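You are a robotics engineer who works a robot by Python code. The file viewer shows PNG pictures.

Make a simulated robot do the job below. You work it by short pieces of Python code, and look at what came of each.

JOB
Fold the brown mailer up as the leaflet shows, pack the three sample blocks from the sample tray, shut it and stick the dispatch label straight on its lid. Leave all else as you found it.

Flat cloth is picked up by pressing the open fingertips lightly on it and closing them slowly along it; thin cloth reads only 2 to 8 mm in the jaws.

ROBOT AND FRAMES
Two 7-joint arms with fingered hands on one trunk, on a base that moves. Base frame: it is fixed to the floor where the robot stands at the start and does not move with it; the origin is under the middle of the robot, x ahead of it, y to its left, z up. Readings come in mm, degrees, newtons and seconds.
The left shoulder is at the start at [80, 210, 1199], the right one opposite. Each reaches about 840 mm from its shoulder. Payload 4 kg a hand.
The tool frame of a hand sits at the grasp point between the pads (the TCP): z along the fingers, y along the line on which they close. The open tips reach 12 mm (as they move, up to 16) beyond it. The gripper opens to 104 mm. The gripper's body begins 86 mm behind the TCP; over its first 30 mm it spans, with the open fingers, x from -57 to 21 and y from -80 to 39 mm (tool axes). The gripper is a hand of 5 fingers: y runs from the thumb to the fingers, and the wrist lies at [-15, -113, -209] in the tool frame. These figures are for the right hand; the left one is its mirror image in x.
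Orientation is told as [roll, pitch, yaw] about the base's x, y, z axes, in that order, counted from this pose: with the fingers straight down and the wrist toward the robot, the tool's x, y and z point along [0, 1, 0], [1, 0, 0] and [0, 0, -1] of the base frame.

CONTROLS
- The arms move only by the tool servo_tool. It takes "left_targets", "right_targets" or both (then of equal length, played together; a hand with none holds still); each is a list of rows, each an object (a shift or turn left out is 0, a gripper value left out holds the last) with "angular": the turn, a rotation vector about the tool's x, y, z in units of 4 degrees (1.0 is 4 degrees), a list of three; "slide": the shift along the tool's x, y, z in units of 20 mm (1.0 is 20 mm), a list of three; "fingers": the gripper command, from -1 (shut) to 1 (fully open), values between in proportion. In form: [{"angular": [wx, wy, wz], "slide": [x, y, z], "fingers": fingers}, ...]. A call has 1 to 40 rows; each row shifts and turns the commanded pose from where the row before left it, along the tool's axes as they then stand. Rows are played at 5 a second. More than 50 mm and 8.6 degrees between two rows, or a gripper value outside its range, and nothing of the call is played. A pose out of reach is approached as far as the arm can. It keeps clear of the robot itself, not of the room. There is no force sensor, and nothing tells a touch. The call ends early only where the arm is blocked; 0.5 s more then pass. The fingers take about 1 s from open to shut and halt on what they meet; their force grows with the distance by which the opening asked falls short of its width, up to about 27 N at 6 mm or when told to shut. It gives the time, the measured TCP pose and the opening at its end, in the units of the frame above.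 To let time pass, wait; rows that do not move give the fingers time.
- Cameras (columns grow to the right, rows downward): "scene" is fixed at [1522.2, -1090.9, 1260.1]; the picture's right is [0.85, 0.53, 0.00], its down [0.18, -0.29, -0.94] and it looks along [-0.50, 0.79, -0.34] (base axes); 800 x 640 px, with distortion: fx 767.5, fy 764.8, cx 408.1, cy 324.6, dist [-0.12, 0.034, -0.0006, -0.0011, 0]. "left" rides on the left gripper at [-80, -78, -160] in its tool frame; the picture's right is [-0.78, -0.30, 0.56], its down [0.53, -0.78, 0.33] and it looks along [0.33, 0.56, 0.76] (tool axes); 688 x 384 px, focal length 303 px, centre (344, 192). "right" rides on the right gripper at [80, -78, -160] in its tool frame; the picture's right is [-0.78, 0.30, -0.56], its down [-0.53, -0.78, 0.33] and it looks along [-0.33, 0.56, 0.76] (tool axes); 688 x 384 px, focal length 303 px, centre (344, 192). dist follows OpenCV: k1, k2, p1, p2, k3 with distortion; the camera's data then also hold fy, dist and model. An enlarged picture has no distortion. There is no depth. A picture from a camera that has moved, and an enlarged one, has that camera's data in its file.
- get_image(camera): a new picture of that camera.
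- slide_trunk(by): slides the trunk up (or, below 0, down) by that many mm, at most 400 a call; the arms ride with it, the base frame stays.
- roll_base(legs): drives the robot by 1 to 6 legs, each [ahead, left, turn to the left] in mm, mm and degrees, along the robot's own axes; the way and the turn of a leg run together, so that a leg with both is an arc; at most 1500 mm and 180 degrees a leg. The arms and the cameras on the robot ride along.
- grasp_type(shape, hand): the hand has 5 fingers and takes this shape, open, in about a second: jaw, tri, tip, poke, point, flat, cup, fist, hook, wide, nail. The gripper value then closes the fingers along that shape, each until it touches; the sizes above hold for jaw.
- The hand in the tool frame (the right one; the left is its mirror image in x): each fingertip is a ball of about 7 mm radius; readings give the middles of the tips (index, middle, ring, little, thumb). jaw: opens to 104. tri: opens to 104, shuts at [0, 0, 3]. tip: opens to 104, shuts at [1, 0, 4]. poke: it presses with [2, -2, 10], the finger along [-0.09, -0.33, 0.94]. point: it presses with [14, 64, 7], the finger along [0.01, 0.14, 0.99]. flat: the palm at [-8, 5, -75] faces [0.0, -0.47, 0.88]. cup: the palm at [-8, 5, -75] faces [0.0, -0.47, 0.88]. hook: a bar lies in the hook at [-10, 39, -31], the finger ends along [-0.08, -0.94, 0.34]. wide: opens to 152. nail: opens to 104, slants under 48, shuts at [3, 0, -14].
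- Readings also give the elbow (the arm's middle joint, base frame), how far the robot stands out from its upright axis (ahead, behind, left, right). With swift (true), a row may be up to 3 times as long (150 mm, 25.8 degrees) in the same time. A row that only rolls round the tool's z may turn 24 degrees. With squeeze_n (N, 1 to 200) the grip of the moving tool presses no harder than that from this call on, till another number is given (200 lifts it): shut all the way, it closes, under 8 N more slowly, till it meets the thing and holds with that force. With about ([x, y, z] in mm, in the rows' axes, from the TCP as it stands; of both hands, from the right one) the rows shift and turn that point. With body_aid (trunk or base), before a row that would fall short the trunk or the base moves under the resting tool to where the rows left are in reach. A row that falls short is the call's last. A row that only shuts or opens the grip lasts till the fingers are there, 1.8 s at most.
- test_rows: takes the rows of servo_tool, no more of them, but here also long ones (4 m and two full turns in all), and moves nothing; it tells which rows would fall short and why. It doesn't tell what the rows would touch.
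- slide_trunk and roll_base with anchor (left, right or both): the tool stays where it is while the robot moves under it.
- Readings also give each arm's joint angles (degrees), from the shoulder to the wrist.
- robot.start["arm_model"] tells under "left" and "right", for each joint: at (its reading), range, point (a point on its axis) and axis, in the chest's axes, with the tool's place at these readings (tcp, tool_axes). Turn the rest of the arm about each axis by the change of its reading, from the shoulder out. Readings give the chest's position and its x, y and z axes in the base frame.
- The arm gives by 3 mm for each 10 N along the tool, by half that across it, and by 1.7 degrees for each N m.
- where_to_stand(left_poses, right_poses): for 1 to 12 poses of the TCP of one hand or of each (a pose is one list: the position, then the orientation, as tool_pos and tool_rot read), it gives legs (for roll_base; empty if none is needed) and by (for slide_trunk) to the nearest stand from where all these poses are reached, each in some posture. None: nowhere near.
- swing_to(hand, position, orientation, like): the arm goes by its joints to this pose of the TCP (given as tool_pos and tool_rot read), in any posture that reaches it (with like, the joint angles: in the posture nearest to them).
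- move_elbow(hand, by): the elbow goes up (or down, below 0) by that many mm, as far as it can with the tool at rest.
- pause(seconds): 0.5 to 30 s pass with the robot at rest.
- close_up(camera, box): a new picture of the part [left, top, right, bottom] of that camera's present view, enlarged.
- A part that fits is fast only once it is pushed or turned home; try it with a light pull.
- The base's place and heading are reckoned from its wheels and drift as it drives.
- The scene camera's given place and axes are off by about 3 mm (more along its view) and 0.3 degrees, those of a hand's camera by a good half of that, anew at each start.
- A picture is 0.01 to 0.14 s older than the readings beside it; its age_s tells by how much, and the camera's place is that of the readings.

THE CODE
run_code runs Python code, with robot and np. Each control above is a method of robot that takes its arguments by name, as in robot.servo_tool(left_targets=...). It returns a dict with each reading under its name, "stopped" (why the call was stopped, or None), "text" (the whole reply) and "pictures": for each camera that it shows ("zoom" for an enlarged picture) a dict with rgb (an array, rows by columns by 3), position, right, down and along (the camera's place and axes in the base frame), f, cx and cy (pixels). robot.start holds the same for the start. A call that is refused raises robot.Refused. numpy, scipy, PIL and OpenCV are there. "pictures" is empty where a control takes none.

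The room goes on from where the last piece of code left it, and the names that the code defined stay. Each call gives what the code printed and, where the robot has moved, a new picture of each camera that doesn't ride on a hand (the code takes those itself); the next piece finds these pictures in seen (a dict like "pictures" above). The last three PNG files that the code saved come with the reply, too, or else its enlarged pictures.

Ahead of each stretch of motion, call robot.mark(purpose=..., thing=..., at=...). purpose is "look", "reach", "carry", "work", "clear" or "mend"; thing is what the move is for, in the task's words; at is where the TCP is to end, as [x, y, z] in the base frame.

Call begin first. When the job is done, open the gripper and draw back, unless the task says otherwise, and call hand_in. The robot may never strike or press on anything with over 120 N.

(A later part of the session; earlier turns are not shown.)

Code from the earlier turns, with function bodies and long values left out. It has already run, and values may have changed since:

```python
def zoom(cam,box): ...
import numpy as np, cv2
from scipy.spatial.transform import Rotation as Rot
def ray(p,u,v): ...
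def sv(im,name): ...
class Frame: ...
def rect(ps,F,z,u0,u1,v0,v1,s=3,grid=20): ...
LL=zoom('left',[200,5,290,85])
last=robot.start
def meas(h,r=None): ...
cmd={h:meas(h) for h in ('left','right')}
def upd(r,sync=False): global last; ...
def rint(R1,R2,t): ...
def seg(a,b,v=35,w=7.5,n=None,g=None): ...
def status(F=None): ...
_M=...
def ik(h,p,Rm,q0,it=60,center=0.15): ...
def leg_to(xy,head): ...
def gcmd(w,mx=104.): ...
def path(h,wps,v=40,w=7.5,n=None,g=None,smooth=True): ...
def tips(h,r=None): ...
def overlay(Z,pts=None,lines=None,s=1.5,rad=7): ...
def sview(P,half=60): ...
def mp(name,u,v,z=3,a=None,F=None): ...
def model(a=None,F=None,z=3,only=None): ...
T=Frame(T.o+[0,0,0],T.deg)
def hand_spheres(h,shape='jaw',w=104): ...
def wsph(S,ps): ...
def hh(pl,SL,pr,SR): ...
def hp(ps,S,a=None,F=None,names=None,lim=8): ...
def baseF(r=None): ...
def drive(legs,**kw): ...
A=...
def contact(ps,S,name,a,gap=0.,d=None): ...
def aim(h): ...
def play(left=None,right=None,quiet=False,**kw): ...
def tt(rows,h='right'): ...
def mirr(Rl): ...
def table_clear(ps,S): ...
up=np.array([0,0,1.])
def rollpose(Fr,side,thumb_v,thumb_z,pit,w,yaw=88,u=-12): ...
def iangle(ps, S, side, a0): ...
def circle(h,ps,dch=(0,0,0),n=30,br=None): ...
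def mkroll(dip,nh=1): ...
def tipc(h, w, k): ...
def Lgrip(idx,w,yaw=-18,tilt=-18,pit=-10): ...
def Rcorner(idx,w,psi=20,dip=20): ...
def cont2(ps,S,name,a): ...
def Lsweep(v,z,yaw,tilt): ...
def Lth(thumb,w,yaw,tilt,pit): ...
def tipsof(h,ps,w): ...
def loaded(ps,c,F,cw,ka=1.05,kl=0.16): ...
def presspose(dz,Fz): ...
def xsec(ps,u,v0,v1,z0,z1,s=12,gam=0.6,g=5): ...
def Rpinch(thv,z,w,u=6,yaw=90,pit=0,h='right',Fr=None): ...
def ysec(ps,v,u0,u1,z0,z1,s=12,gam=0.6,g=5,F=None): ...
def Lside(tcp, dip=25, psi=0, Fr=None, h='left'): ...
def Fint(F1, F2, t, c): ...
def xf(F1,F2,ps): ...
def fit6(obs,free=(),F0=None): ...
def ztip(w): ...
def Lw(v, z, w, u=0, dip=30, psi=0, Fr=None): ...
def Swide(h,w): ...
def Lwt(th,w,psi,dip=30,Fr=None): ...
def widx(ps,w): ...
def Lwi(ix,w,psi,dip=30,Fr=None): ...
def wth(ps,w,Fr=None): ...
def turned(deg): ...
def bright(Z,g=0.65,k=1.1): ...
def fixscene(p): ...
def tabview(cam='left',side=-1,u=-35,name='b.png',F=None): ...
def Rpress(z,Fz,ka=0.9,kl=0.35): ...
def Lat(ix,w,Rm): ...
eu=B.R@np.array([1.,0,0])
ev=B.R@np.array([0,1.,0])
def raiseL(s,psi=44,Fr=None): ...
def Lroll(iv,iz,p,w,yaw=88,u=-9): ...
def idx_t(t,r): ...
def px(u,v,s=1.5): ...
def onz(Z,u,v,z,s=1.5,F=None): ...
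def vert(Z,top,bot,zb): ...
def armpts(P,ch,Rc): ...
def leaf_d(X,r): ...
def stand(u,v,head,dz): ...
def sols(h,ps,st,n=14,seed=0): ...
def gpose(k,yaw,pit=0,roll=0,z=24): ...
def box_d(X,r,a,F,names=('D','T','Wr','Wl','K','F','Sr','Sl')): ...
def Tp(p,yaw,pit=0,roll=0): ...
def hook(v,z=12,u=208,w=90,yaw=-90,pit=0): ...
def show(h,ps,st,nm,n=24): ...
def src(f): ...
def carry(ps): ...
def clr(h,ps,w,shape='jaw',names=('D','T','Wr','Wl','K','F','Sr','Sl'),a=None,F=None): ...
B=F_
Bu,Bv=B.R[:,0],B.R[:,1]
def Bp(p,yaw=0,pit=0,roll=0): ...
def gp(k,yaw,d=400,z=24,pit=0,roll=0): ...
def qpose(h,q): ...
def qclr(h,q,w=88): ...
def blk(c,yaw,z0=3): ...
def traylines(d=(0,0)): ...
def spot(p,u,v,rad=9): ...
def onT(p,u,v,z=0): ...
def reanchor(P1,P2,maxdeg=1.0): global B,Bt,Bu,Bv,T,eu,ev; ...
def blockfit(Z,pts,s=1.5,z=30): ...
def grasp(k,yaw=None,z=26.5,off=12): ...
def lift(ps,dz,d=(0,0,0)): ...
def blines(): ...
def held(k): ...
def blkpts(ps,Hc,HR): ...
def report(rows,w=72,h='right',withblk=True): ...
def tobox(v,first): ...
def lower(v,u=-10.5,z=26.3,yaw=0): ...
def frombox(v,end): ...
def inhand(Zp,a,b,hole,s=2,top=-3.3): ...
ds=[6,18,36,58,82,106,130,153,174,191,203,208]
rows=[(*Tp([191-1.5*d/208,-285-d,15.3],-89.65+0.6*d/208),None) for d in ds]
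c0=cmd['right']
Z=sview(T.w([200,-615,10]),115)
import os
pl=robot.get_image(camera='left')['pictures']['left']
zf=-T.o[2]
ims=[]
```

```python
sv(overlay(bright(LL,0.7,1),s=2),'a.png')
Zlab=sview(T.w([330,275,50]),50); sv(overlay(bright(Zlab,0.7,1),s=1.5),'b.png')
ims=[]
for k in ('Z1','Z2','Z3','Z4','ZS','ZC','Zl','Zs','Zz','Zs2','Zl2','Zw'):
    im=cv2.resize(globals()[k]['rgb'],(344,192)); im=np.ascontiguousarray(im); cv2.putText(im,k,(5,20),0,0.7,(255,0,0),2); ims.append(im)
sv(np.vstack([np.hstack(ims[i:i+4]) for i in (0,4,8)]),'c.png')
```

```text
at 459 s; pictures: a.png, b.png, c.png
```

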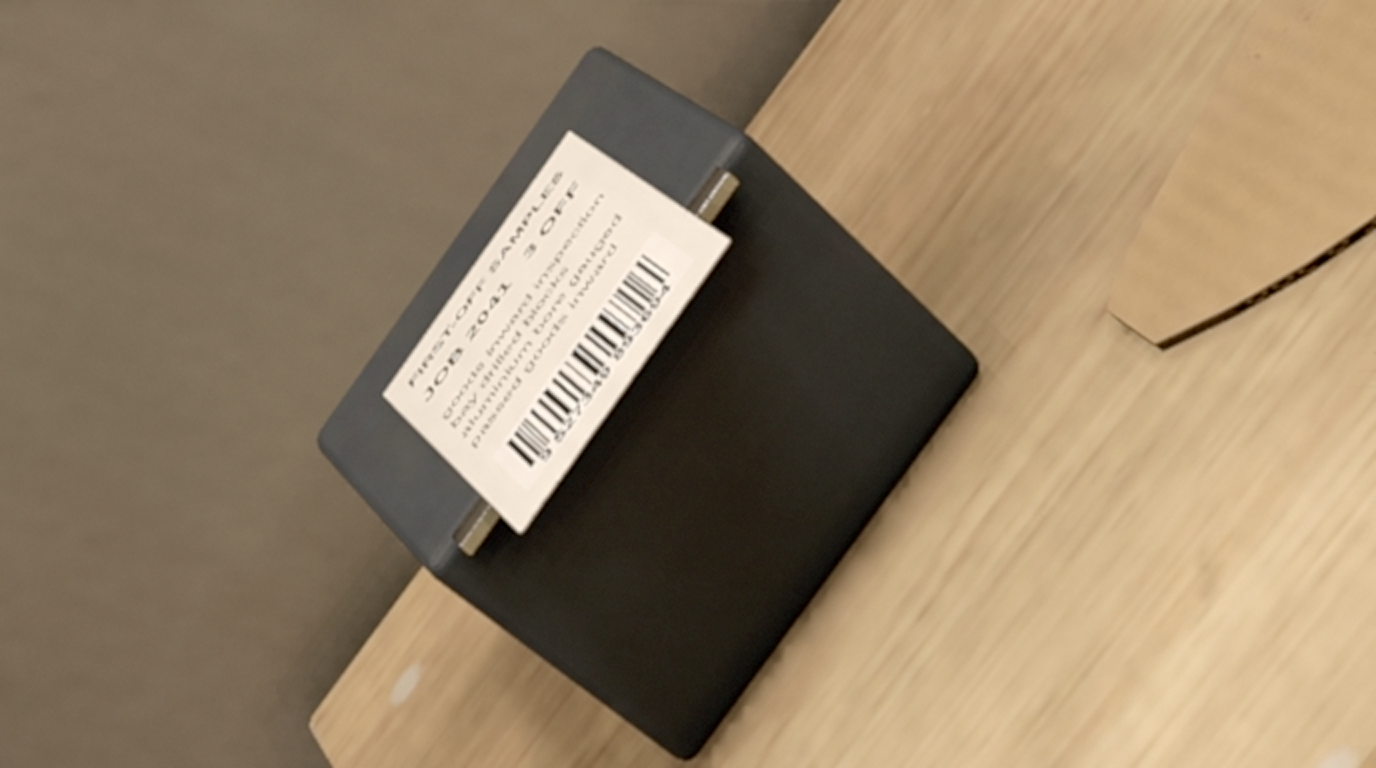

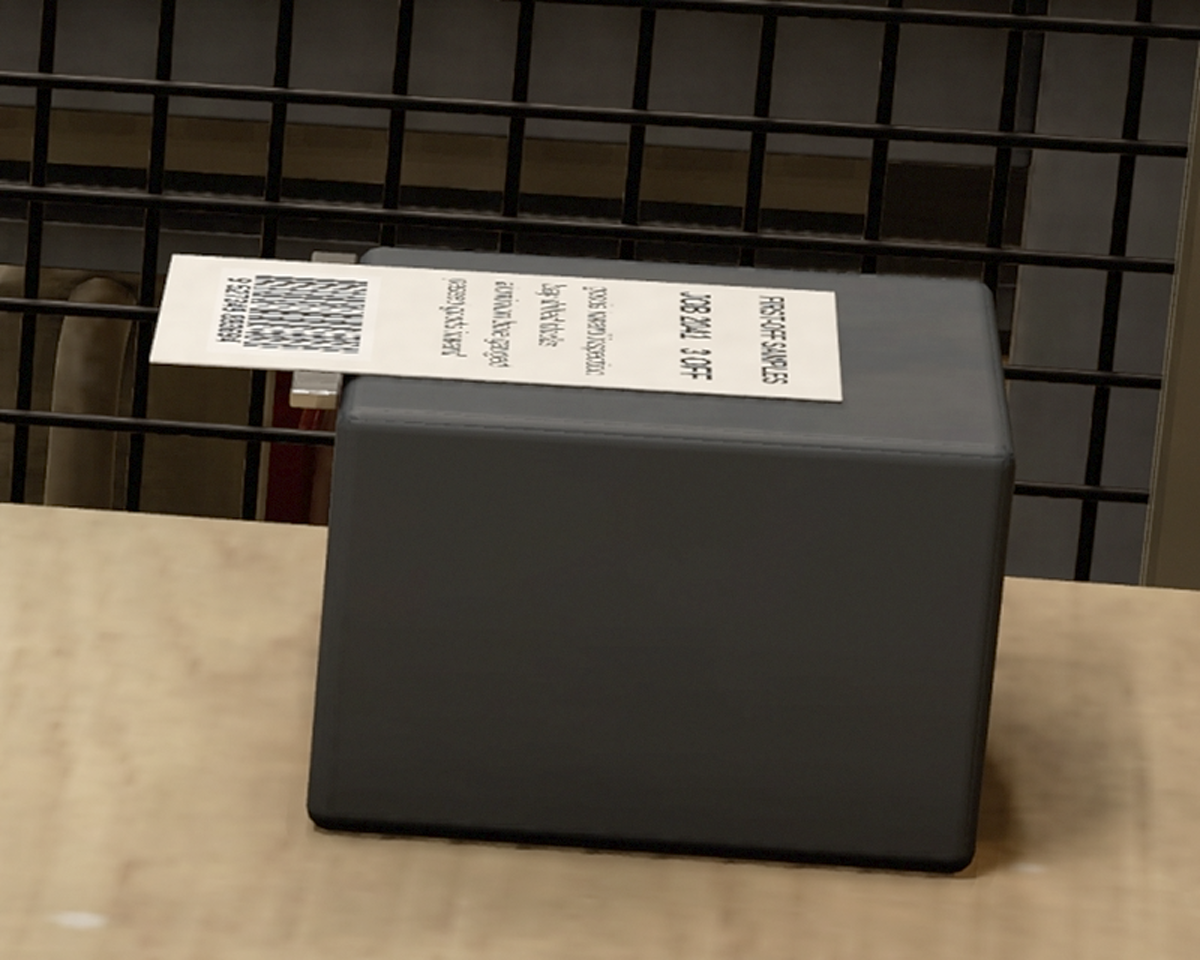

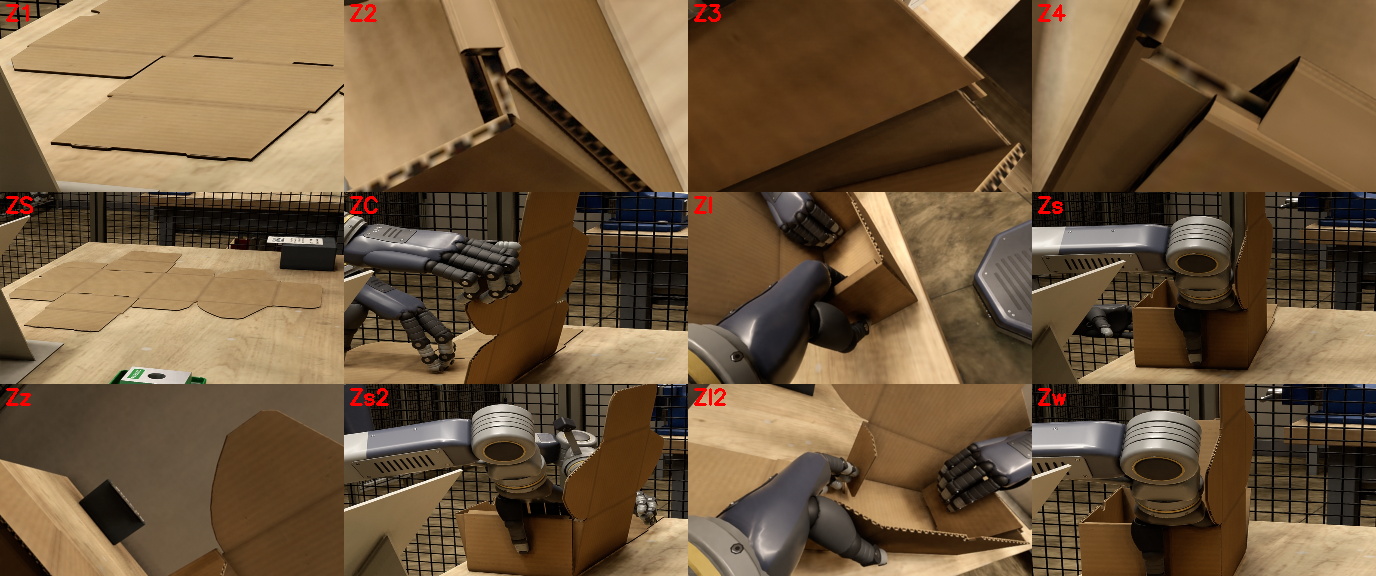

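```python
def Rs(h,dip,psi=0,el=0,F=None):
    R0=np.array([[0,0,1.],[1,0,0],[0,1,0]]).T
    Rl=Rot.from_euler('y',-el,degrees=True).as_matrix()@Rot.from_euler('z',psi,degrees=True).as_matrix()@Rot.from_euler('x',-dip,degrees=True).as_matrix()@R0
    return (F or B).R@(Rl if h=='right' else mirr(Rl))
def AA(**k): a=dict(A); a.update(k); return a
sgn={'left':1,'right':-1}; WN={'left':'Wl','right':'Wr'}
def at_tip(h,P,Rm,w,k): return (P-Rm@tipc(h,w,k),Rm)
def Lstop(w=40,s=106,v=95,gap=0):
    return at_tip('left',mp('D',170+s,v,3+8.3+gap),Rs('left',45,-8,0),w,4)
def Rtuck(phi,a=64,v=45,w=104,gap=0):
    aa=AA(T=phi); Rm=Rs('right',90,0,np.interp(phi,[0,112],[12,32]))
    ps=at_tip('right',mp('T',300+a,v,-7,a=aa),Rm,w,0); return contact(ps,hand_spheres('right','jaw',w),'T',aa,gap)
def wingpose(h,psi,th=0,gap=0):
    aa=AA(D=A['D']+th,T=78,**{WN[h]:psi}); hh_=np.interp(psi,[0,50,100],[70,66,50]); s=np.interp(psi,[0,50,100],[58,62,84])+th*0.15
    w=np.interp(psi,[0,50,80,100],[92,84,66,56]); Rm=Rs(h,55,np.interp(psi,[0,100],[0,12]),0.6*th)
    ps=at_tip(h,mp(WN[h],170+s,sgn[h]*(96.5+hh_),-8.3-gap,a=aa),Rm,w,4); return ps,w,aa
def standB(u,v,dz,yaw=0):
    Fb=Frame(B.w([u,v,0]),B.deg+yaw); return Fb.w([-3,0,427+dz]),Fb.R
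def lowsol(h,ps,st,n=16):
    ch,Rc=st; rs=np.random.RandomState(1); rng=_M[h]['rng']; out=[]
    for k in range(n):
        q0=np.clip(np.array([2,19,6,100,4,-60,-6.])+rs.randn(7)*[35,20,35,20,50,20,50],rng[:,0],rng[:,1]); q,e,ea,P=ik(h,Rc.T@(ps[0]-ch),Rc.T@ps[1],q0,it=35,center=0.02)
        if e<1 and ea<0.5 and q[5]<0: out.append((B.l(ch+Rc@P[3]).round(),q.round(),armpts(P,ch,Rc)))
    out.sort(key=lambda s:s[0][2]); return out
def chk(nm,h,ps,st,w,aa):
    o=lowsol(h,ps,st); S=hand_spheres(h,'jaw',w); X,r_=wsph(S,ps)
    if not o: print(nm,'NO SOL'); return
    Ap=o[0][2]; print(nm,B.l(ps[0]).round(),len(o),o[0][1],'elb',o[0][0],'arm-box %d'%box_d(Ap[:,:3],Ap[:,3],aa,B),'vmax %d'%max((T.l(X)[:,1]+r_).max(),(T.l(Ap[:,:3])[:,1]+Ap[:,3]).max()),hp(ps,S,aa,names=('D','T','Wl','Wr','K','F','Sl','Sr'),lim=7))
st=standB(-440,0,70)
chk('Lstop','left',Lstop(),st,40,AA(T=112))
for phi in (0,30,60,90,112):
    ps=Rtuck(phi); chk('tuck %d'%phi,'right',ps,st,104,AA(T=phi)); print('   hh %.0f'%hh(Lstop(),hand_spheres('left','jaw',10),ps,hand_spheres('right','jaw',104))[0])
for h in ('left','right'):
    for psi,th in ((0,0),(30,0),(60,0),(85,0),(100,0),(100,20),(100,45)):
        ps,w,aa=wingpose(h,psi,th); chk('%s %d %d'%(h,psi,th),h,ps,st,w,aa)
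```

```text
Lstop [ 85. 101. 212.] 16 [ -4.  15.  12. 101.  33. -73.  18.] elb [-308.  202.  202.] arm-box 81 vmax 554 {'D': (-0.0, [0, -28, 2]), 'T': (3.5, [0, -31, -6]), 'Wl': (0.1, [0, -28, 2])}
tuck 0 [ 34.  39. 289.] 16 [-41.  34.  -3. 104. -30. -97.  30.] elb [-252. -113.  236.] arm-box 122 vmax 401 {'T': (0.0, [9, 48, -24])}
   hh 49
tuck 30 [ -9.  39. 282.] 16 [-57.  25.   6. 112. -41. -93.  31.] elb [-308. -119.  217.] arm-box 130 vmax 397 {'T': (0.0, [8, 52, -12])}
   hh 67
tuck 60 [-37.  39. 255.] 16 [-56.  14.  -3. 115. -47. -89.  42.] elb [-334. -167.  201.] arm-box 135 vmax 394 {'T': (0.0, [-11, 59, 4])}
   hh 71
tuck 90 [-49.  39. 220.] 16 [-53.   5. -11. 113. -55. -81.  54.] elb [-359. -209.  197.] arm-box 139 vmax 392 {'T': (0.0, [-11, 59, 4])}
   hh 69
tuck 112 [-47.  39. 192.] 15 [-51.   0. -14. 108. -61. -74.  63.] elb [-374. -228.  197.] arm-box 144 vmax 392 {'T': (0.0, [-11, 59, 4])}
   hh 66
left 0 0 [130. 168. 164.] 16 [ 20.  26. -10.  82.  40. -73.   2.] elb [-260.  253.  219.] arm-box 66 vmax 617 {'Wl': (-0.0, [0, -54, 2])}
left 30 0 [ 93. 158. 167.] 16 [ 19.  21.  -7.  89.  41. -78.  -1.] elb [-282.  241.  210.] arm-box 71 vmax 612 {'Wl': (-0.0, [0, -52, 2])}
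left 60 0 [ 64. 132. 174.] 16 [ 18.  17.  -8.  95.  41. -80.   0.] elb [-299.  235.  205.] arm-box 83 vmax 591 {'Wl': (-0.0, [0, -47, 2])}
left 85 0 [ 53. 105. 185.] 16 [ -2.  17.  12.  98.  36. -85.  -2.] elb [-295.  204.  205.] arm-box 83 vmax 569 {'Wl': (-0.0, [0, -40, 2])}
left 100 0 [ 52.  91. 192.] 16 [ -3.  18.  11.  98.  36. -86.  -1.] elb [-290.  202.  206.] arm-box 75 vmax 558 {'Wl': (0.0, [0, -36, 2])}
left 100 20 [ 23.  91. 180.] 16 [ 39.   5. -34. 107.  44. -70.  -8.] elb [-365.  224.  197.] arm-box 76 vmax 553 {'Wl': (-0.0, [0, -36, 2])}
left 100 45 [ -4.  91. 153.] 16 [  1. -12.   7. 108.  59. -52. -36.] elb [-445.  207.  207.] arm-box 79 vmax 549 {'D': (6.5, [11, 35, 4]), 'Wl': (-0.0, [0, -36, 2])}
right 0 0 [ 130. -168.  164.] 16 [ 20.  26. -10.  82.  40. -73.   2.] elb [-260. -253.  219.] arm-box 66 vmax 123 {'Wr': (0.0, [0, -54, 2])}
right 30 0 [  93. -158.  167.] 16 [ 19.  21.  -7.  89.  41. -78.  -1.] elb [-282. -241.  210.] arm-box 71 vmax 133 {'Wr': (-0.0, [0, -52, 2])}
right 60 0 [  64. -132.  174.] 16 [ 18.  17.  -8.  95.  41. -80.   0.] elb [-299. -235.  205.] arm-box 83 vmax 159 {'Wr': (-0.0, [0, -47, 2])}
right 85 0 [  53. -105.  185.] 16 [ -2.  17.  12.  98.  36. -85.  -2.] elb [-295. -203.  205.] arm-box 83 vmax 185 {'Wr': (-0.0, [0, -40, 2])}
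right 100 0 [ 52. -91. 192.] 16 [ -3.  18.  11.  98.  36. -86.  -1.] elb [-290. -202.  206.] arm-box 75 vmax 199 {'Wr': (-0.0, [0, -36, 2])}
right 100 20 [ 23. -91. 180.] 16 [ 39.   5. -34. 107.  44. -70.  -8.] elb [-365. -224.  197.] arm-box 76 vmax 197 {'Wr': (-0.0, [0, -36, 2])}
right 100 45 [ -4. -91. 153.] 16 [  1. -12.   7. 108.  59. -52. -36.] elb [-445. -207.  207.] arm-box 79 vmax 195 {'D': (6.5, [-11, 35, 4]), 'Wr': (-0.0, [0, -36, 2])}
at 459 s; pictures: none, as the robot has not moved
```

```python
Fb0=baseF(); Fb1=Frame(B.w([-440,0,0])*[1,1,0],B.deg)
Lafter=(B.w([-15,140,190]),Rs('left',52,-8,8)); Lbefore=xf(Fb1,Fb0,Lafter); print(T.l(Lbefore[0]))
Rtrav=Tp([120,-170,170],-8,-14)
rr=path('right',[Tp([170,-350,110],-58,-4),Rtrav],v=42,w=7.5,g=1.0); rl=path('left',[Lbefore],n=len(rr))
print(len(rr),tt(rr),tt(rl,'left'))
report(rr,w=104,withblk=False); report(rl,w=104,h='left',withblk=False)
for t in np.linspace(0,1,5):
    Fq=Fint(Fb0,Fb1,t,[0,0,0]); ps=xf(Fb0,Fq,Lbefore); c_=clr('left',ps,104); print(T.l(ps[0]).round(),min(c_.values()))
```

```text
[-148.2  345.5  190. ]
11 every row is in reach every row is in reach
[ 182. -445.   73.] [ 37.  51.  34.  52. -54. -70.  48.] 0 arm leaf 96 box 182 hand Wr 399 blk 0
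[ 178. -415.   85.] [ 31.  47.  37.  63. -50. -71.  39.] 0 arm leaf 108 box 160 hand Wr 369 blk 0
[ 174. -385.   96.] [ 25.  44.  39.  72. -46. -71.  30.] 0 arm leaf 103 box 146 hand Wr 342 blk 0
[ 171. -356.  108.] [ 20.  41.  41.  79. -42. -72.  23.] 0 arm leaf 104 box 138 hand Wr 317 blk 0
[ 164. -329.  117.] [ 15.  37.  43.  87. -37. -73.  16.] 0 arm leaf 105 box 138 hand Wr 296 blk 0
[ 157. -302.  126.] [ 10.  34.  44.  94. -32. -74.   9.] 0 arm leaf 109 box 144 hand Wr 278 blk 0
[ 149. -276.  135.] [  6.  31.  46. 100. -26. -75.   3.] 0 arm leaf 117 box 154 hand Wr 255 blk 0
[ 142. -249.  144.] [  3.  27.  46. 105. -21. -76.  -2.] 0 arm leaf 127 box 159 hand Wr 227 blk 0
[ 135. -223.  152.] [  0.  25.  47. 110. -15. -77.  -6.] 0 arm leaf 139 box 162 hand Wr 205 blk 0
[ 127. -196.  161.] [ -2.  22.  46. 114. -10. -79. -10.] 0 arm leaf 152 box 167 hand Wr 187 blk 0
[ 120. -170.  170.] [ -4.  20.  46. 117.  -4. -80. -14.] 0 arm leaf 166 box 173 hand Wr 174 blk 0
[-284.  439.  212.] [  92.   40.  -60.  128.   70. -100.  -12.] 0 arm leaf 760 box 279 hand Sl 128 blk 0
[-270.  430.  209.] [ 92.  39. -62. 128.  68. -97.  -8.] 0 arm leaf 760 box 269 hand Sl 120 blk 0
[-257.  421.  207.] [ 91.  36. -63. 129.  66. -96.  -4.] 0 arm leaf 760 box 258 hand Sl 113 blk 0
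[-243.  411.  205.] [ 89.  32. -63. 129.  62. -95.  -1.] 0 arm leaf 760 box 247 hand Sl 108 blk 0
[-230.  402.  203.] [ 87.  26. -62. 129.  58. -95.   2.] 0 arm leaf 760 box 235 hand Sl 104 blk 0
[-216.  392.  201.] [ 83.  21. -59. 129.  54. -95.   3.] 0 arm leaf 760 box 223 hand Sl 100 blk 0
[-202.  383.  199.] [ 78.  15. -54. 130.  49. -94.   4.] 0 arm leaf 744 box 211 hand Sl 95 blk 0
[-189.  374.  196.] [ 72.  10. -50. 130.  45. -92.   6.] 0 arm leaf 717 box 199 hand Wl 88 blk 0
[-175.  364.  194.] [ 66.   5. -46. 129.  41. -89.   8.] 0 arm leaf 695 box 186 hand Wl 76 blk 0
[-162.  355.  192.] [ 60.   2. -43. 129.  38. -85.  11.] 0 arm leaf 679 box 174 hand Wl 65 blk 0
[-148.  345.  190.] [ 56.  -1. -41. 129.  35. -81.  14.] 0 arm leaf 666 box 161 hand Wl 53 blk 0
[-148.  345.  190.] 53
[-136.  364.  190.] 37
[-127.  379.  190.] 26
[-122.  392.  190.] 18
[-120.  403.  190.] 13
at 459 s; pictures: scene
```

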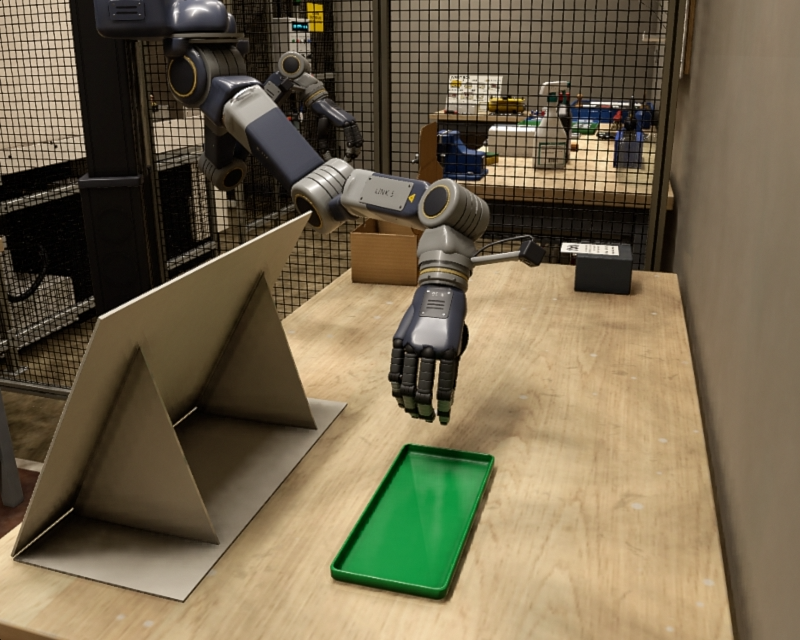

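```python
Lafter=(B.w([-22,145,192]),Rs('left',52,-8,8)); Lbefore=xf(Fb1,Fb0,Lafter); rl=path('left',[Lbefore],n=len(rr))
robot.mark(purpose='reach',thing='mailer lid',at=[float(x) for x in Rtrav[0]])
play(rl,rr,quiet=True); status(T)
e=np.array(last['left_elbow']); print('left elbow after the drive',T.l(Fb1.w(Fb0.l(e))))
pr0=robot.get_image(camera='right')['pictures']['right']; sv(overlay(pr0,s=1.5),'a.png')
```

```text
left tcp [-155.2  345.8  191. ] err [ 1.5 -1.  -1. ] aerr 0.1 w 34.3 wide q [ 84.  -5. -65. 130.  35. -84.  10.] elb [-497.  219.  127.]
right tcp [ 120.  -169.1  170.9] err [-0.   0.9  0.9] aerr 0.3 w 98.8 jaw q [ 13.  16.  25. 118.  -2. -81.  -7.] elb [-240. -100.  133.]
left elbow after the drive [-490.5  419.3  126.9]
at 462 s; pictures: scene, a.png
```

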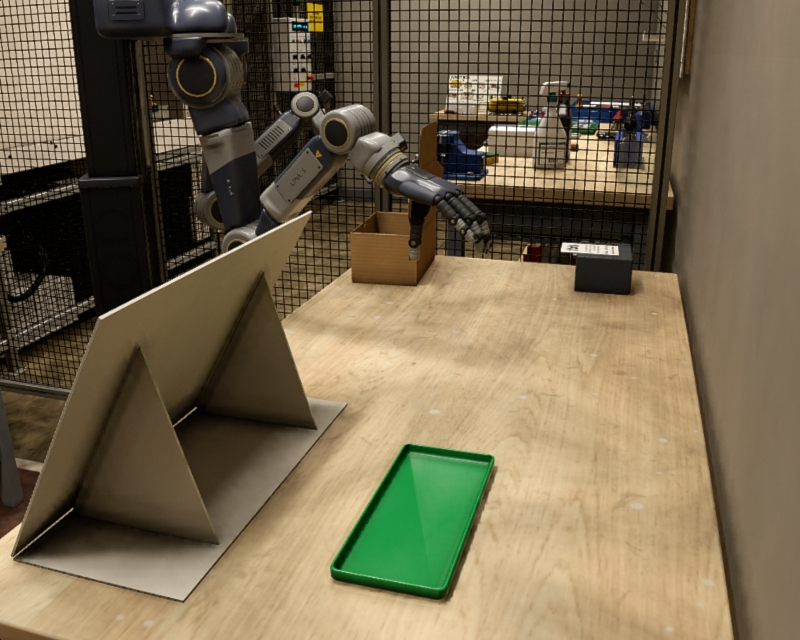

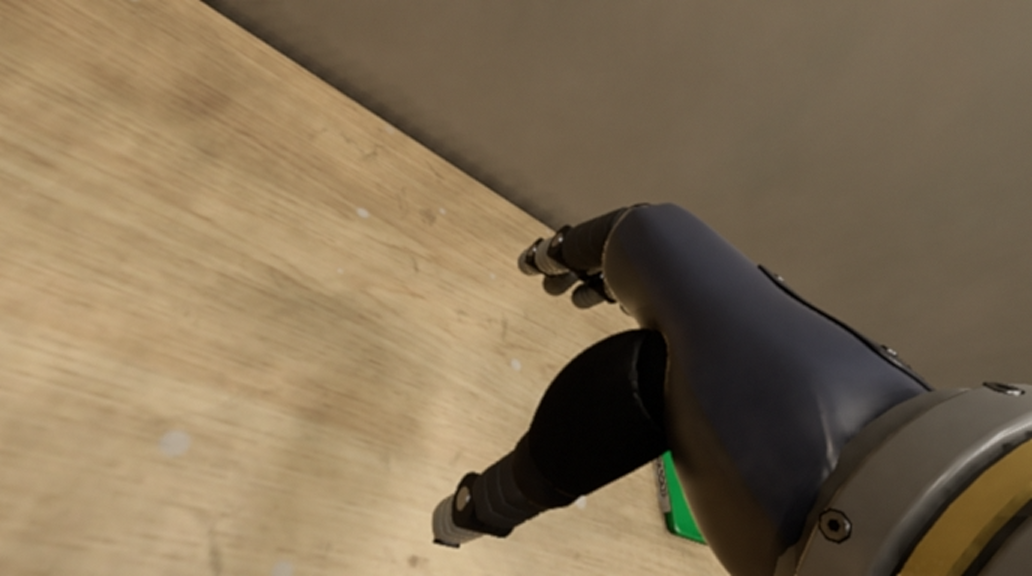

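```python
leg=leg_to(Fb1.o,Fb1.deg); print(leg)
robot.mark(purpose='reach',thing='mailer lid',at=[float(x) for x in cmd['right'][0]])
drive([leg],anchor='right')
pr=robot.get_image(camera='right')['pictures']['right']
r=upd(robot.slide_trunk(by=60)); print(r['stopped'])
for h in cmd:
    r_,Pa=aim(h); m=meas(h); cmd[h]=(m[0]+(Pa-tips(h)).mean(0),m[1])
status(B); print(B.l(baseF().o),baseF().deg-B.deg)
pl=robot.get_image(camera='left')['pictures']['left']
sv(np.vstack([overlay(pr,s=1.5),overlay(bright(pl,0.8,1),lines=model(only=['F','K','Sr','Sl','D','base','T','Wl','Wr']),s=1.5)]),'a.png')
```

```text
[-11.99990999442226, 215.0886639124479, -22.43560270801252]
base [-538.4  238.7] head 4.51 None
None
left tcp [-22.7 143.8 252.2] err [ 0.9 -1.4  0.5] aerr 0.0 w 34.3 wide q [ 84.  -5. -65. 130.  35. -85.   9.] elb [-385.  174.  190.]
right tcp [ 187.7 -447.3  228.8] err [-0.1 -1.4 -1.7] aerr 0.0 w 98.8 jaw q [ 18.  44.  19.  75.   7. -70. -25.] elb [-171. -264.  255.]
[-444.2    5.3 -798. ] 0.4356027080125173
at 468 s; pictures: scene, a.png
```

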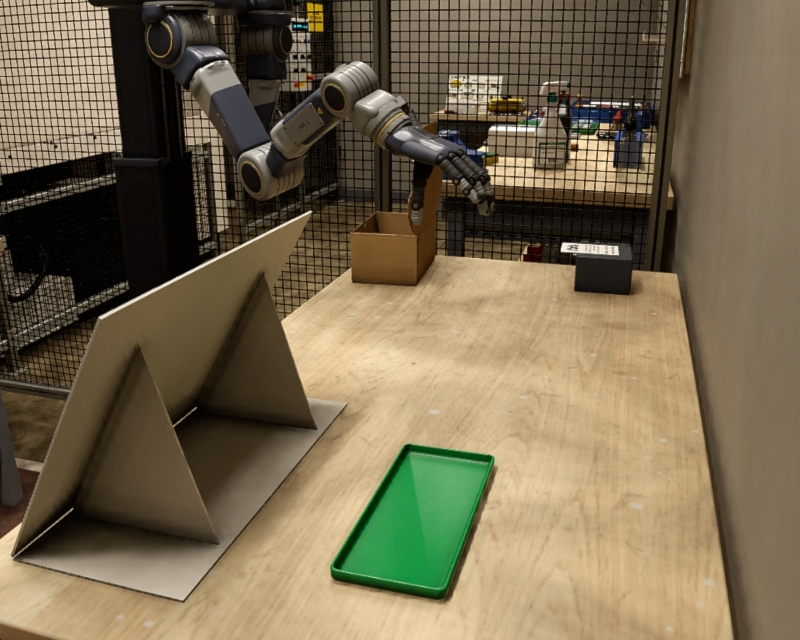

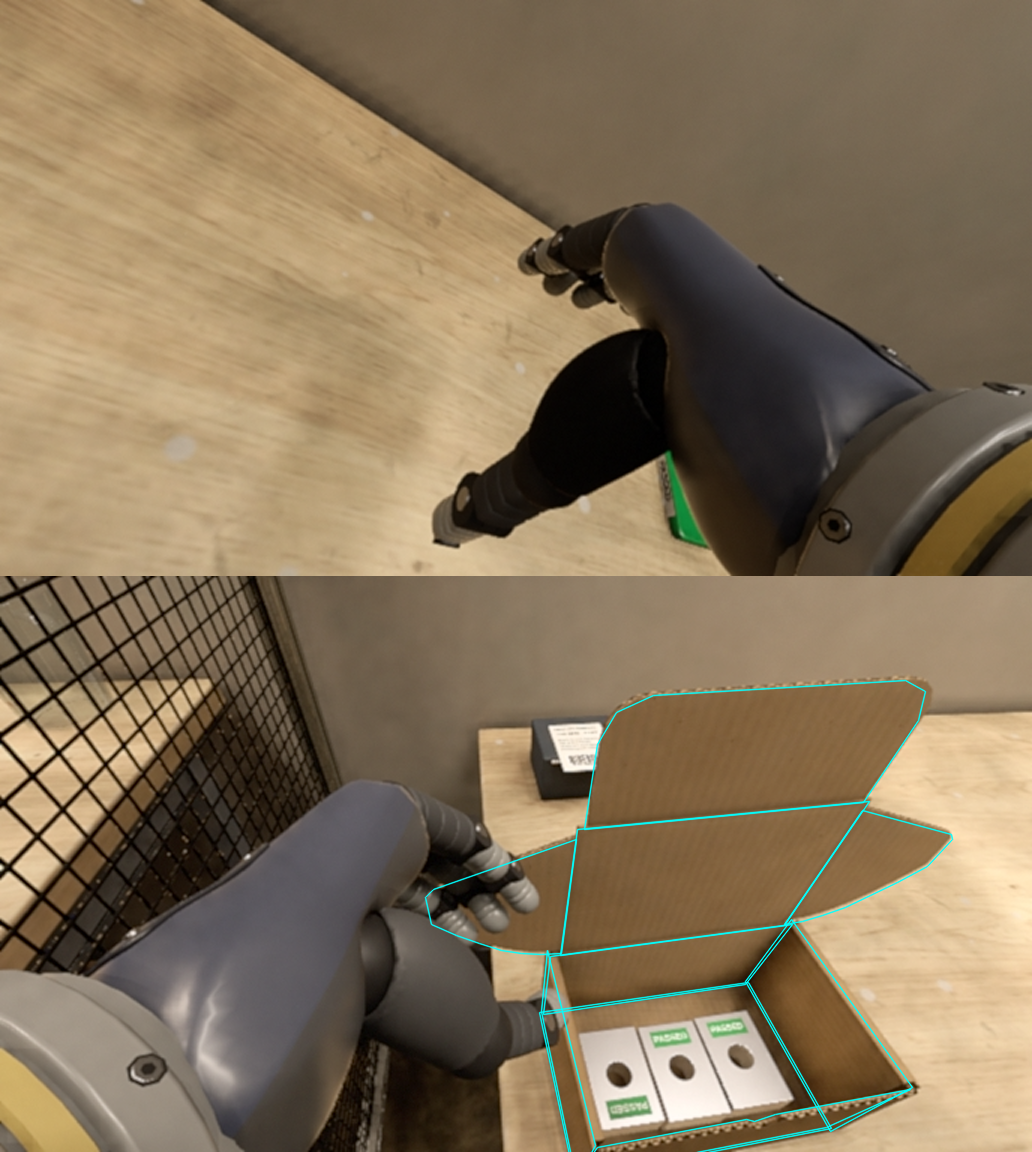

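```python
P1=[];P2=[]
for a,b in zip([(175,443),(363,213),(515,364),(442,211)],[(179,447),(367,216),(519,368),(446,214)]):
    x1=onT(pr0,*spot(pr0,a[0]/1.5,a[1]/1.5,12)); x2=onT(pr,*spot(pr,b[0]/1.5,b[1]/1.5,12)); P1.append(x1);P2.append(x2); print(x1,x2-x1)
reanchor(P1,P2,0.4)
ZL=zoom('left',[270,55,660,384]); sv(overlay(bright(ZL,0.8,1),lines=model(only=['F','K','Sr','Sl','D','base','T','Wl','Wr']),s=2.4),'a.png')
```

```text
[114.7 -71.8   0. ] [1.1 0.4 0. ]
[ 348.  -113.7    0. ] [1.7 0.7 0. ]
[ 261.9 -299.4    0. ] [2.3 0.6 0. ]
[ 412.7 -189.     0. ] [2.  0.6 0. ]
shift [ 1.4 -0.1  0. ] turn 0.14
at 468 s; pictures: a.png
```

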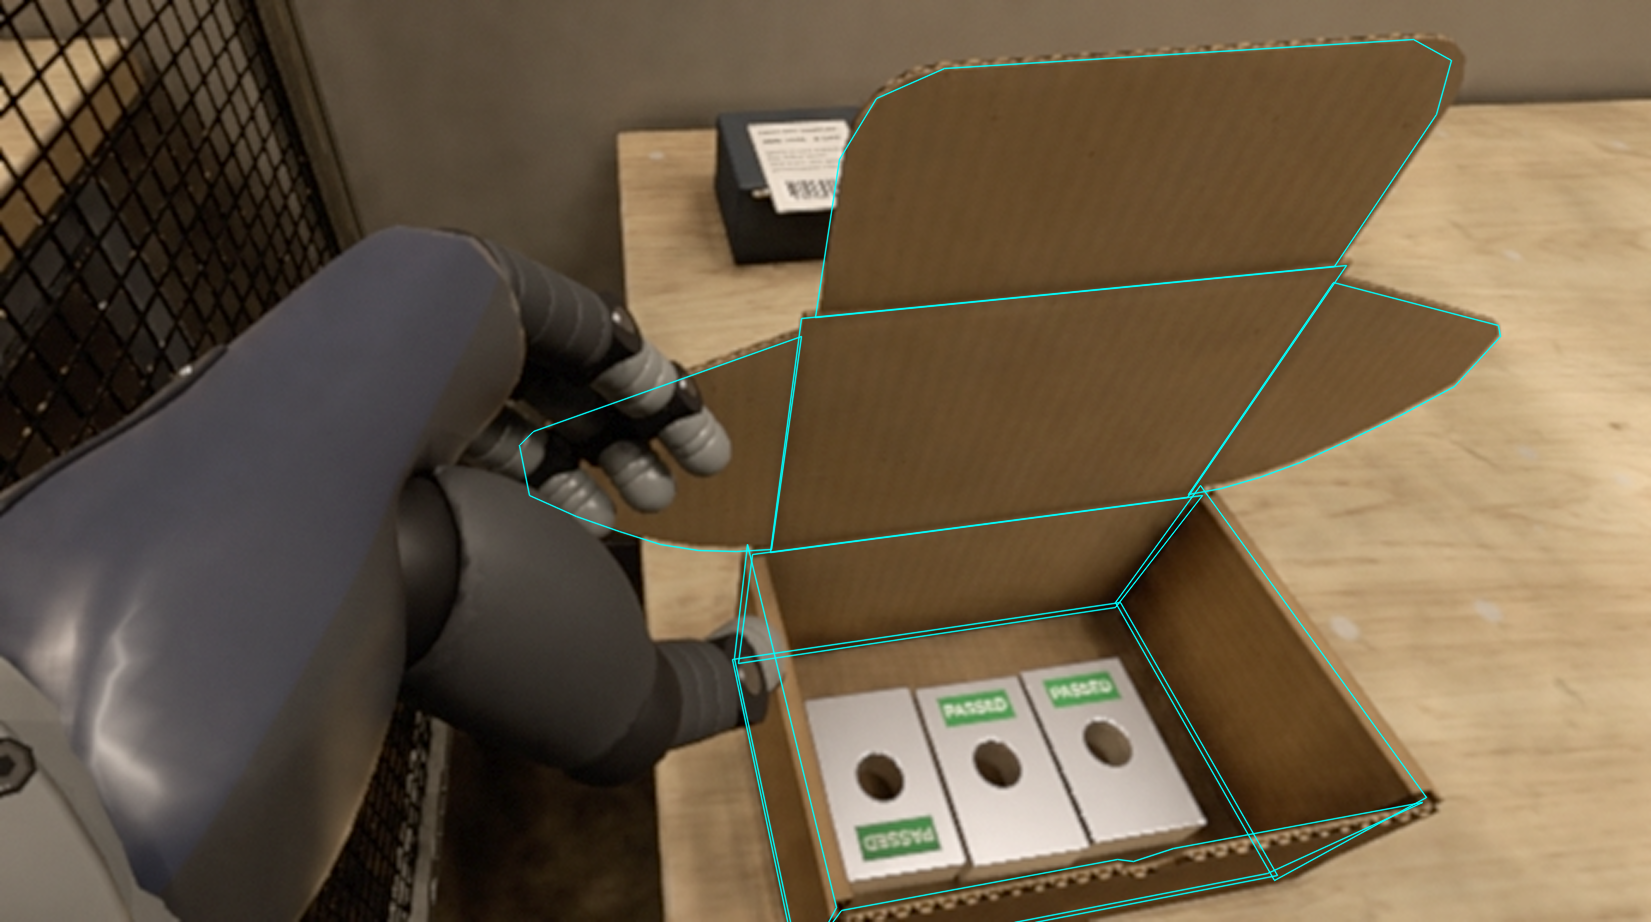

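```python
def minclr(h,rows,ws,aa=None,names=('D','T','Wl','Wr','K','F','Sl','Sr')):
    out=[]
    for x,w in zip(rows,ws if hasattr(ws,'__len__') else [ws]*len(rows)):
        c_=clr(h,x,w,names=names,a=aa); n=min(c_,key=c_.get); out.append('%s%d'%(n,c_[n]))
    return ' '.join(out)
RL=Rs('left',45,-4,0)
Lp=(mp('D',170+107,93,1.5)-RL@[0,0,3],RL); print(B.l(Lp[0]))
Lpre=(Lp[0]-RL[:,2]*42,RL)
Rt0=Rtuck(0,gap=12); Rt0=(Rt0[0],Rt0[1])
rr=path('right',[(B.w([110,-270,285]),rint(cmd['right'][1],Rt0[1],0.7)),(Rt0[0]-Bv*170,Rt0[1]),Rt0],v=42)
rl=path('left',[(B.w([35,138,256]),rint(cmd['left'][1],RL,0.8)),Lpre],n=len(rr)-4,g=gcmd(40))+seg(Lpre,Lp,n=4,g=gcmd(30))
print(len(rr),len(rl),tt(rr),tt(rl,'left'))
print(minclr('right',rr,104)); print(minclr('left',rl,[104,90,70,55]+[40]*(len(rl)-8)+[30]*4))
print([round(hh(a,hand_spheres('left','jaw',40),b,hand_spheres('right','jaw',104))[0]) for a,b in zip(rl,rr)])
print(hp(Lp,hand_spheres('left','jaw',4),AA(T=112),names=('T',),lim=20))
```

```text
[ 67.5  95.1 213.6]
13 13 every row is in reach every row is in reach
Wr203 Wr175 Wr145 Wr119 Wr100 Wr82 Wr78 T64 T28 T12 T12 T12 T12
Wl37 Wl33 Wl31 Wl28 Wl26 Wl22 Wl17 Wl16 Wl19 Wl12 Wl12 Wl12 D13
[442, 411, 382, 357, 327, 289, 251, 215, 181, 136, 93, 54, 27]
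{'T': (0.3, [0, -17, -6])}
at 468 s; pictures: scene
```

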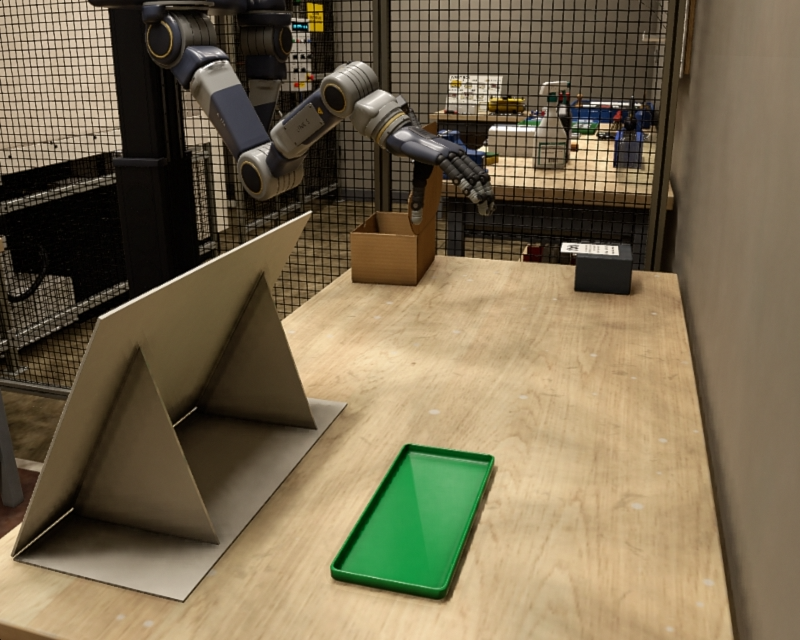

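```python
robot.mark(purpose='reach',thing='mailer lid',at=[float(x) for x in Rt0[0]])
r=upd(robot.grasp_type(shape='jaw',hand='left'))
Lp=(mp('D',170+103,95,1.5)-RL@[0,0,3],RL); Lpre=(Lp[0]-RL[:,2]*46,RL)
Rt0=Rtuck(0,v=38,gap=12)
rr=path('right',[(B.w([110,-270,285]),rint(cmd['right'][1],Rt0[1],0.7)),(Rt0[0]-Bv*170,Rt0[1]),Rt0],v=42)
rl=path('left',[(B.w([35,138,256]),rint(cmd['left'][1],RL,0.8)),Lpre],n=len(rr)-4,g=gcmd(40))+seg(Lpre,Lp,n=4,g=gcmd(30))
play(rl,rr); print(B.l(tips('left')),B.l(tips('right')))
pl=robot.get_image(camera='left')['pictures']['left']
sv(overlay(bright(pl,0.8,1),lines=model(only=['F','K','D','T','Wl','Wr']),s=2),'a.png')
Z=sview(B.w([30,0,230]),100); sv(overlay(bright(Z,0.8,1),lines=model(only=['D','T','Wr'])),'b.png')
```

```text
left tcp [ 68.3  98.6 210. ] err [0.9 1.5 0.4] aerr 0.4 w 29.3 jaw q [ 58.  25. -65. 104.  47. -62.  34.] elb [-315.  325.  212.]
right tcp [ 46.3  32.2 288.1] err [-2.3  0.2 -0.2] aerr 0.2 w 98.8 jaw q [ -34.   36.  -10.  104.  -26. -100.   30.] elb [-226. -123.  231.]
[[ 91.   93.3 211.9]
 [ 89.4 105.1 199.2]
 [ 90.2 119.8 191. ]
 [ 89.9 139.1 189.6]
 [ 45.2  94.6 207.6]] [[104.3  39.1 297.1]
 [104.8  20.9 296.9]
 [104.1   3.6 300.3]
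 [ 98.3 -10.3 319. ]
 [-12.2  32.9 274.8]]
at 473 s; pictures: scene, a.png, b.png
```

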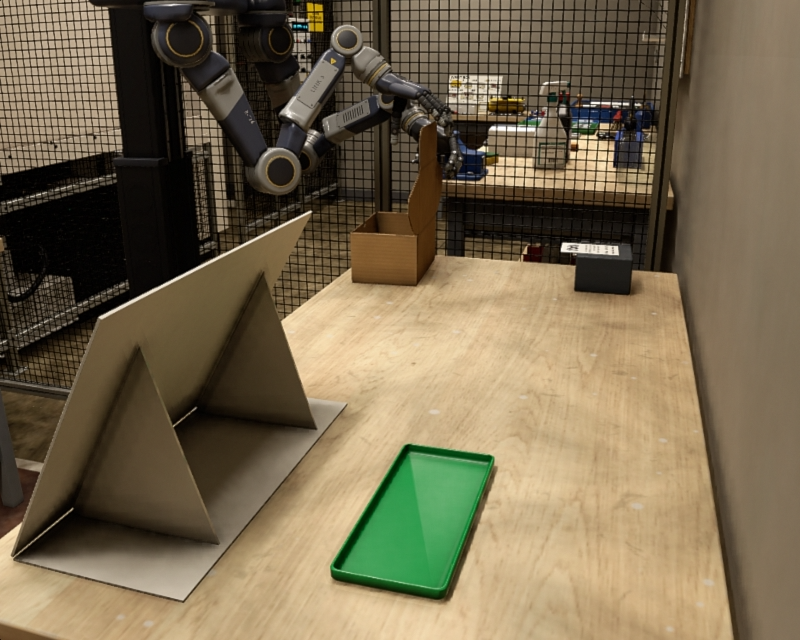

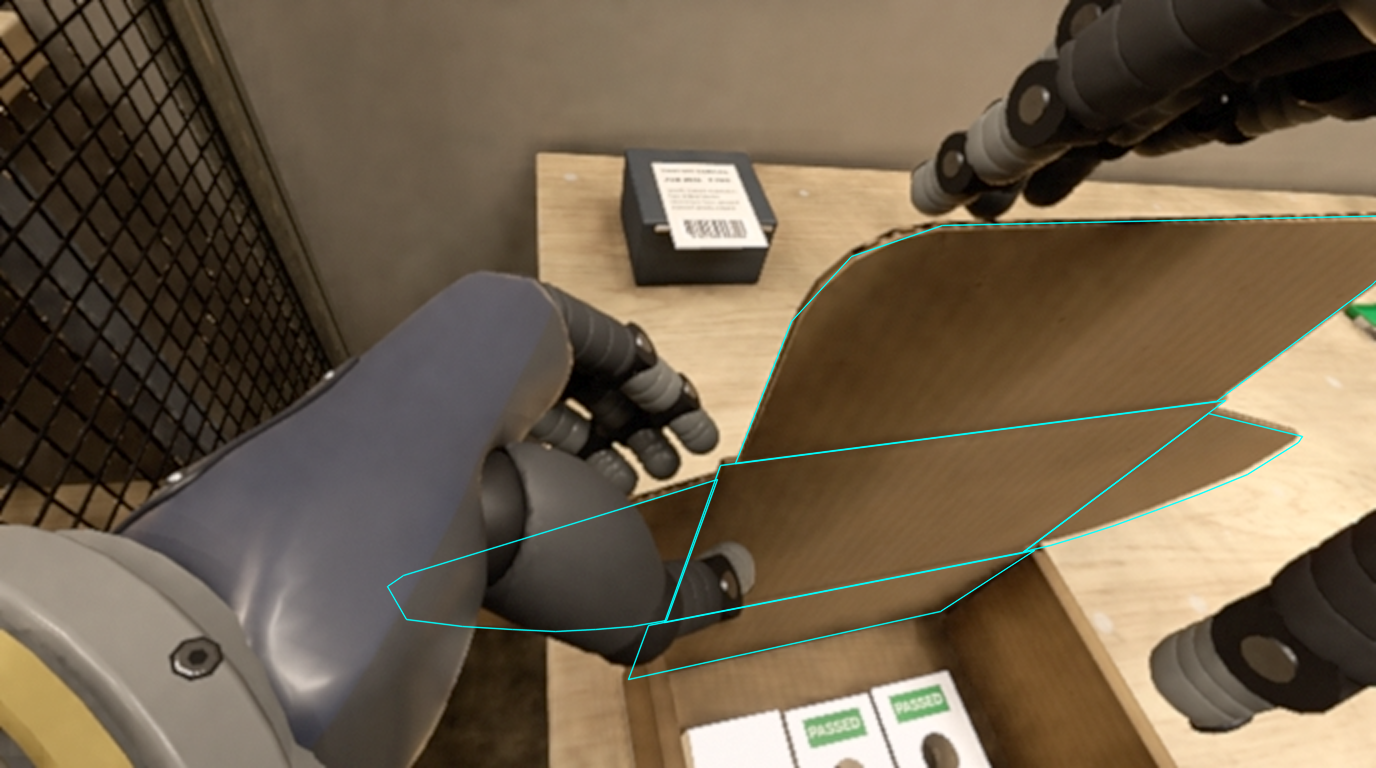

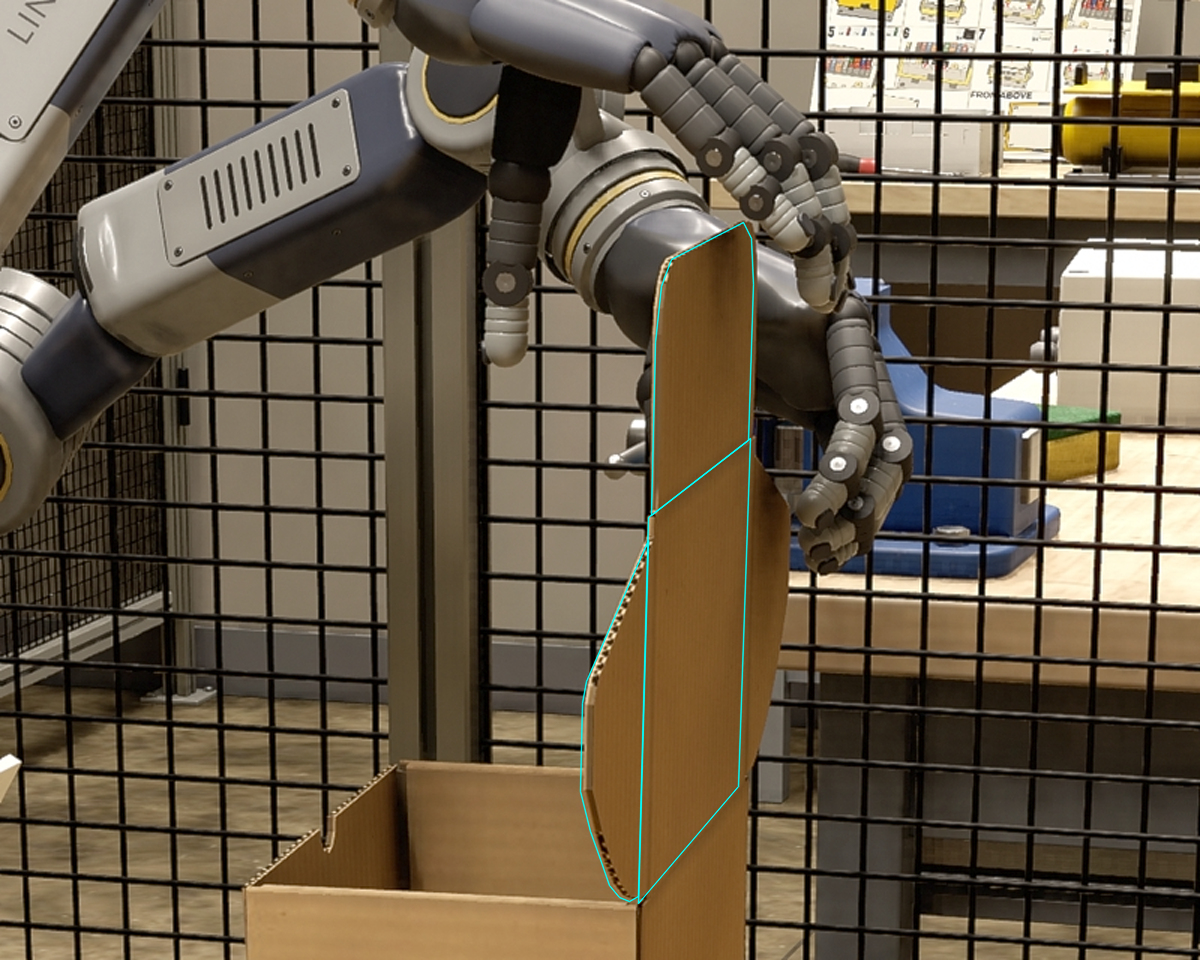

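```python
robot.mark(purpose='work',thing='tuck flap',at=[float(x) for x in Rtuck(112,v=38)[0]])
cl=cmd['left']; cl=(cl[0]-Bu*0.7-Bv*1.5,cl[1])
play(left=[(cl[0],cl[1],gcmd(14)),(cl[0],cl[1],-1.0)],quiet=True,squeeze_n=12); print(B.l(tips('left')))
rr=[(*Rtuck(p_,v=38),None) for p_ in (0,8,18,29,40,50,60)]
print(tt(rr))
play([(cl[0]-up*3,cl[1],None)],rr); print(B.l(tips('left')),B.l(tips('right')))
pl=robot.get_image(camera='left')['pictures']['left']
sv(overlay(bright(pl,0.8,1),lines=model(a=AA(T=60),only=['F','K','D','T','Wl','Wr']),s=2),'a.png')
Z=sview(B.w([30,0,190]),110); sv(overlay(bright(Z,0.8,1),lines=model(a=AA(T=60),only=['D','T','Wr','Sr'])),'b.png')
```

```text
[[ 73.   88.8 212.2]
 [ 73.  101.1 199.2]
 [ 71.5 115.2 190.8]
 [ 69.5 134.6 188.5]
 [ 59.4  92.5 208.1]]
every row is in reach
left tcp [ 66.9  95.  207.8] err [ 0.2 -0.6  1.2] aerr 0.4 w 0.0 jaw q [ 58.  25. -65. 104.  47. -62.  33.] elb [-315.  325.  208.]
right tcp [-37.8  32.2 256.3] err [-0.3  0.2  0.9] aerr 0.4 w 96.3 jaw q [-40.  15. -20. 118. -45. -93.  43.] elb [-314. -172.  189.]
[[ 67.9  88.6 209.3]
 [ 69.7 100.4 197.5]
 [ 69.3 114.8 188.3]
 [ 67.2 132.5 186.2]
 [ 56.5  92.9 204.7]] [[ 17.4  38.5 277.6]
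 [ 19.1  21.5 276.2]
 [ 16.6   3.4 279.2]
 [  7.2 -10.5 296.4]
 [-92.7  33.1 232.1]]
at 477 s; pictures: scene, a.png, b.png
```

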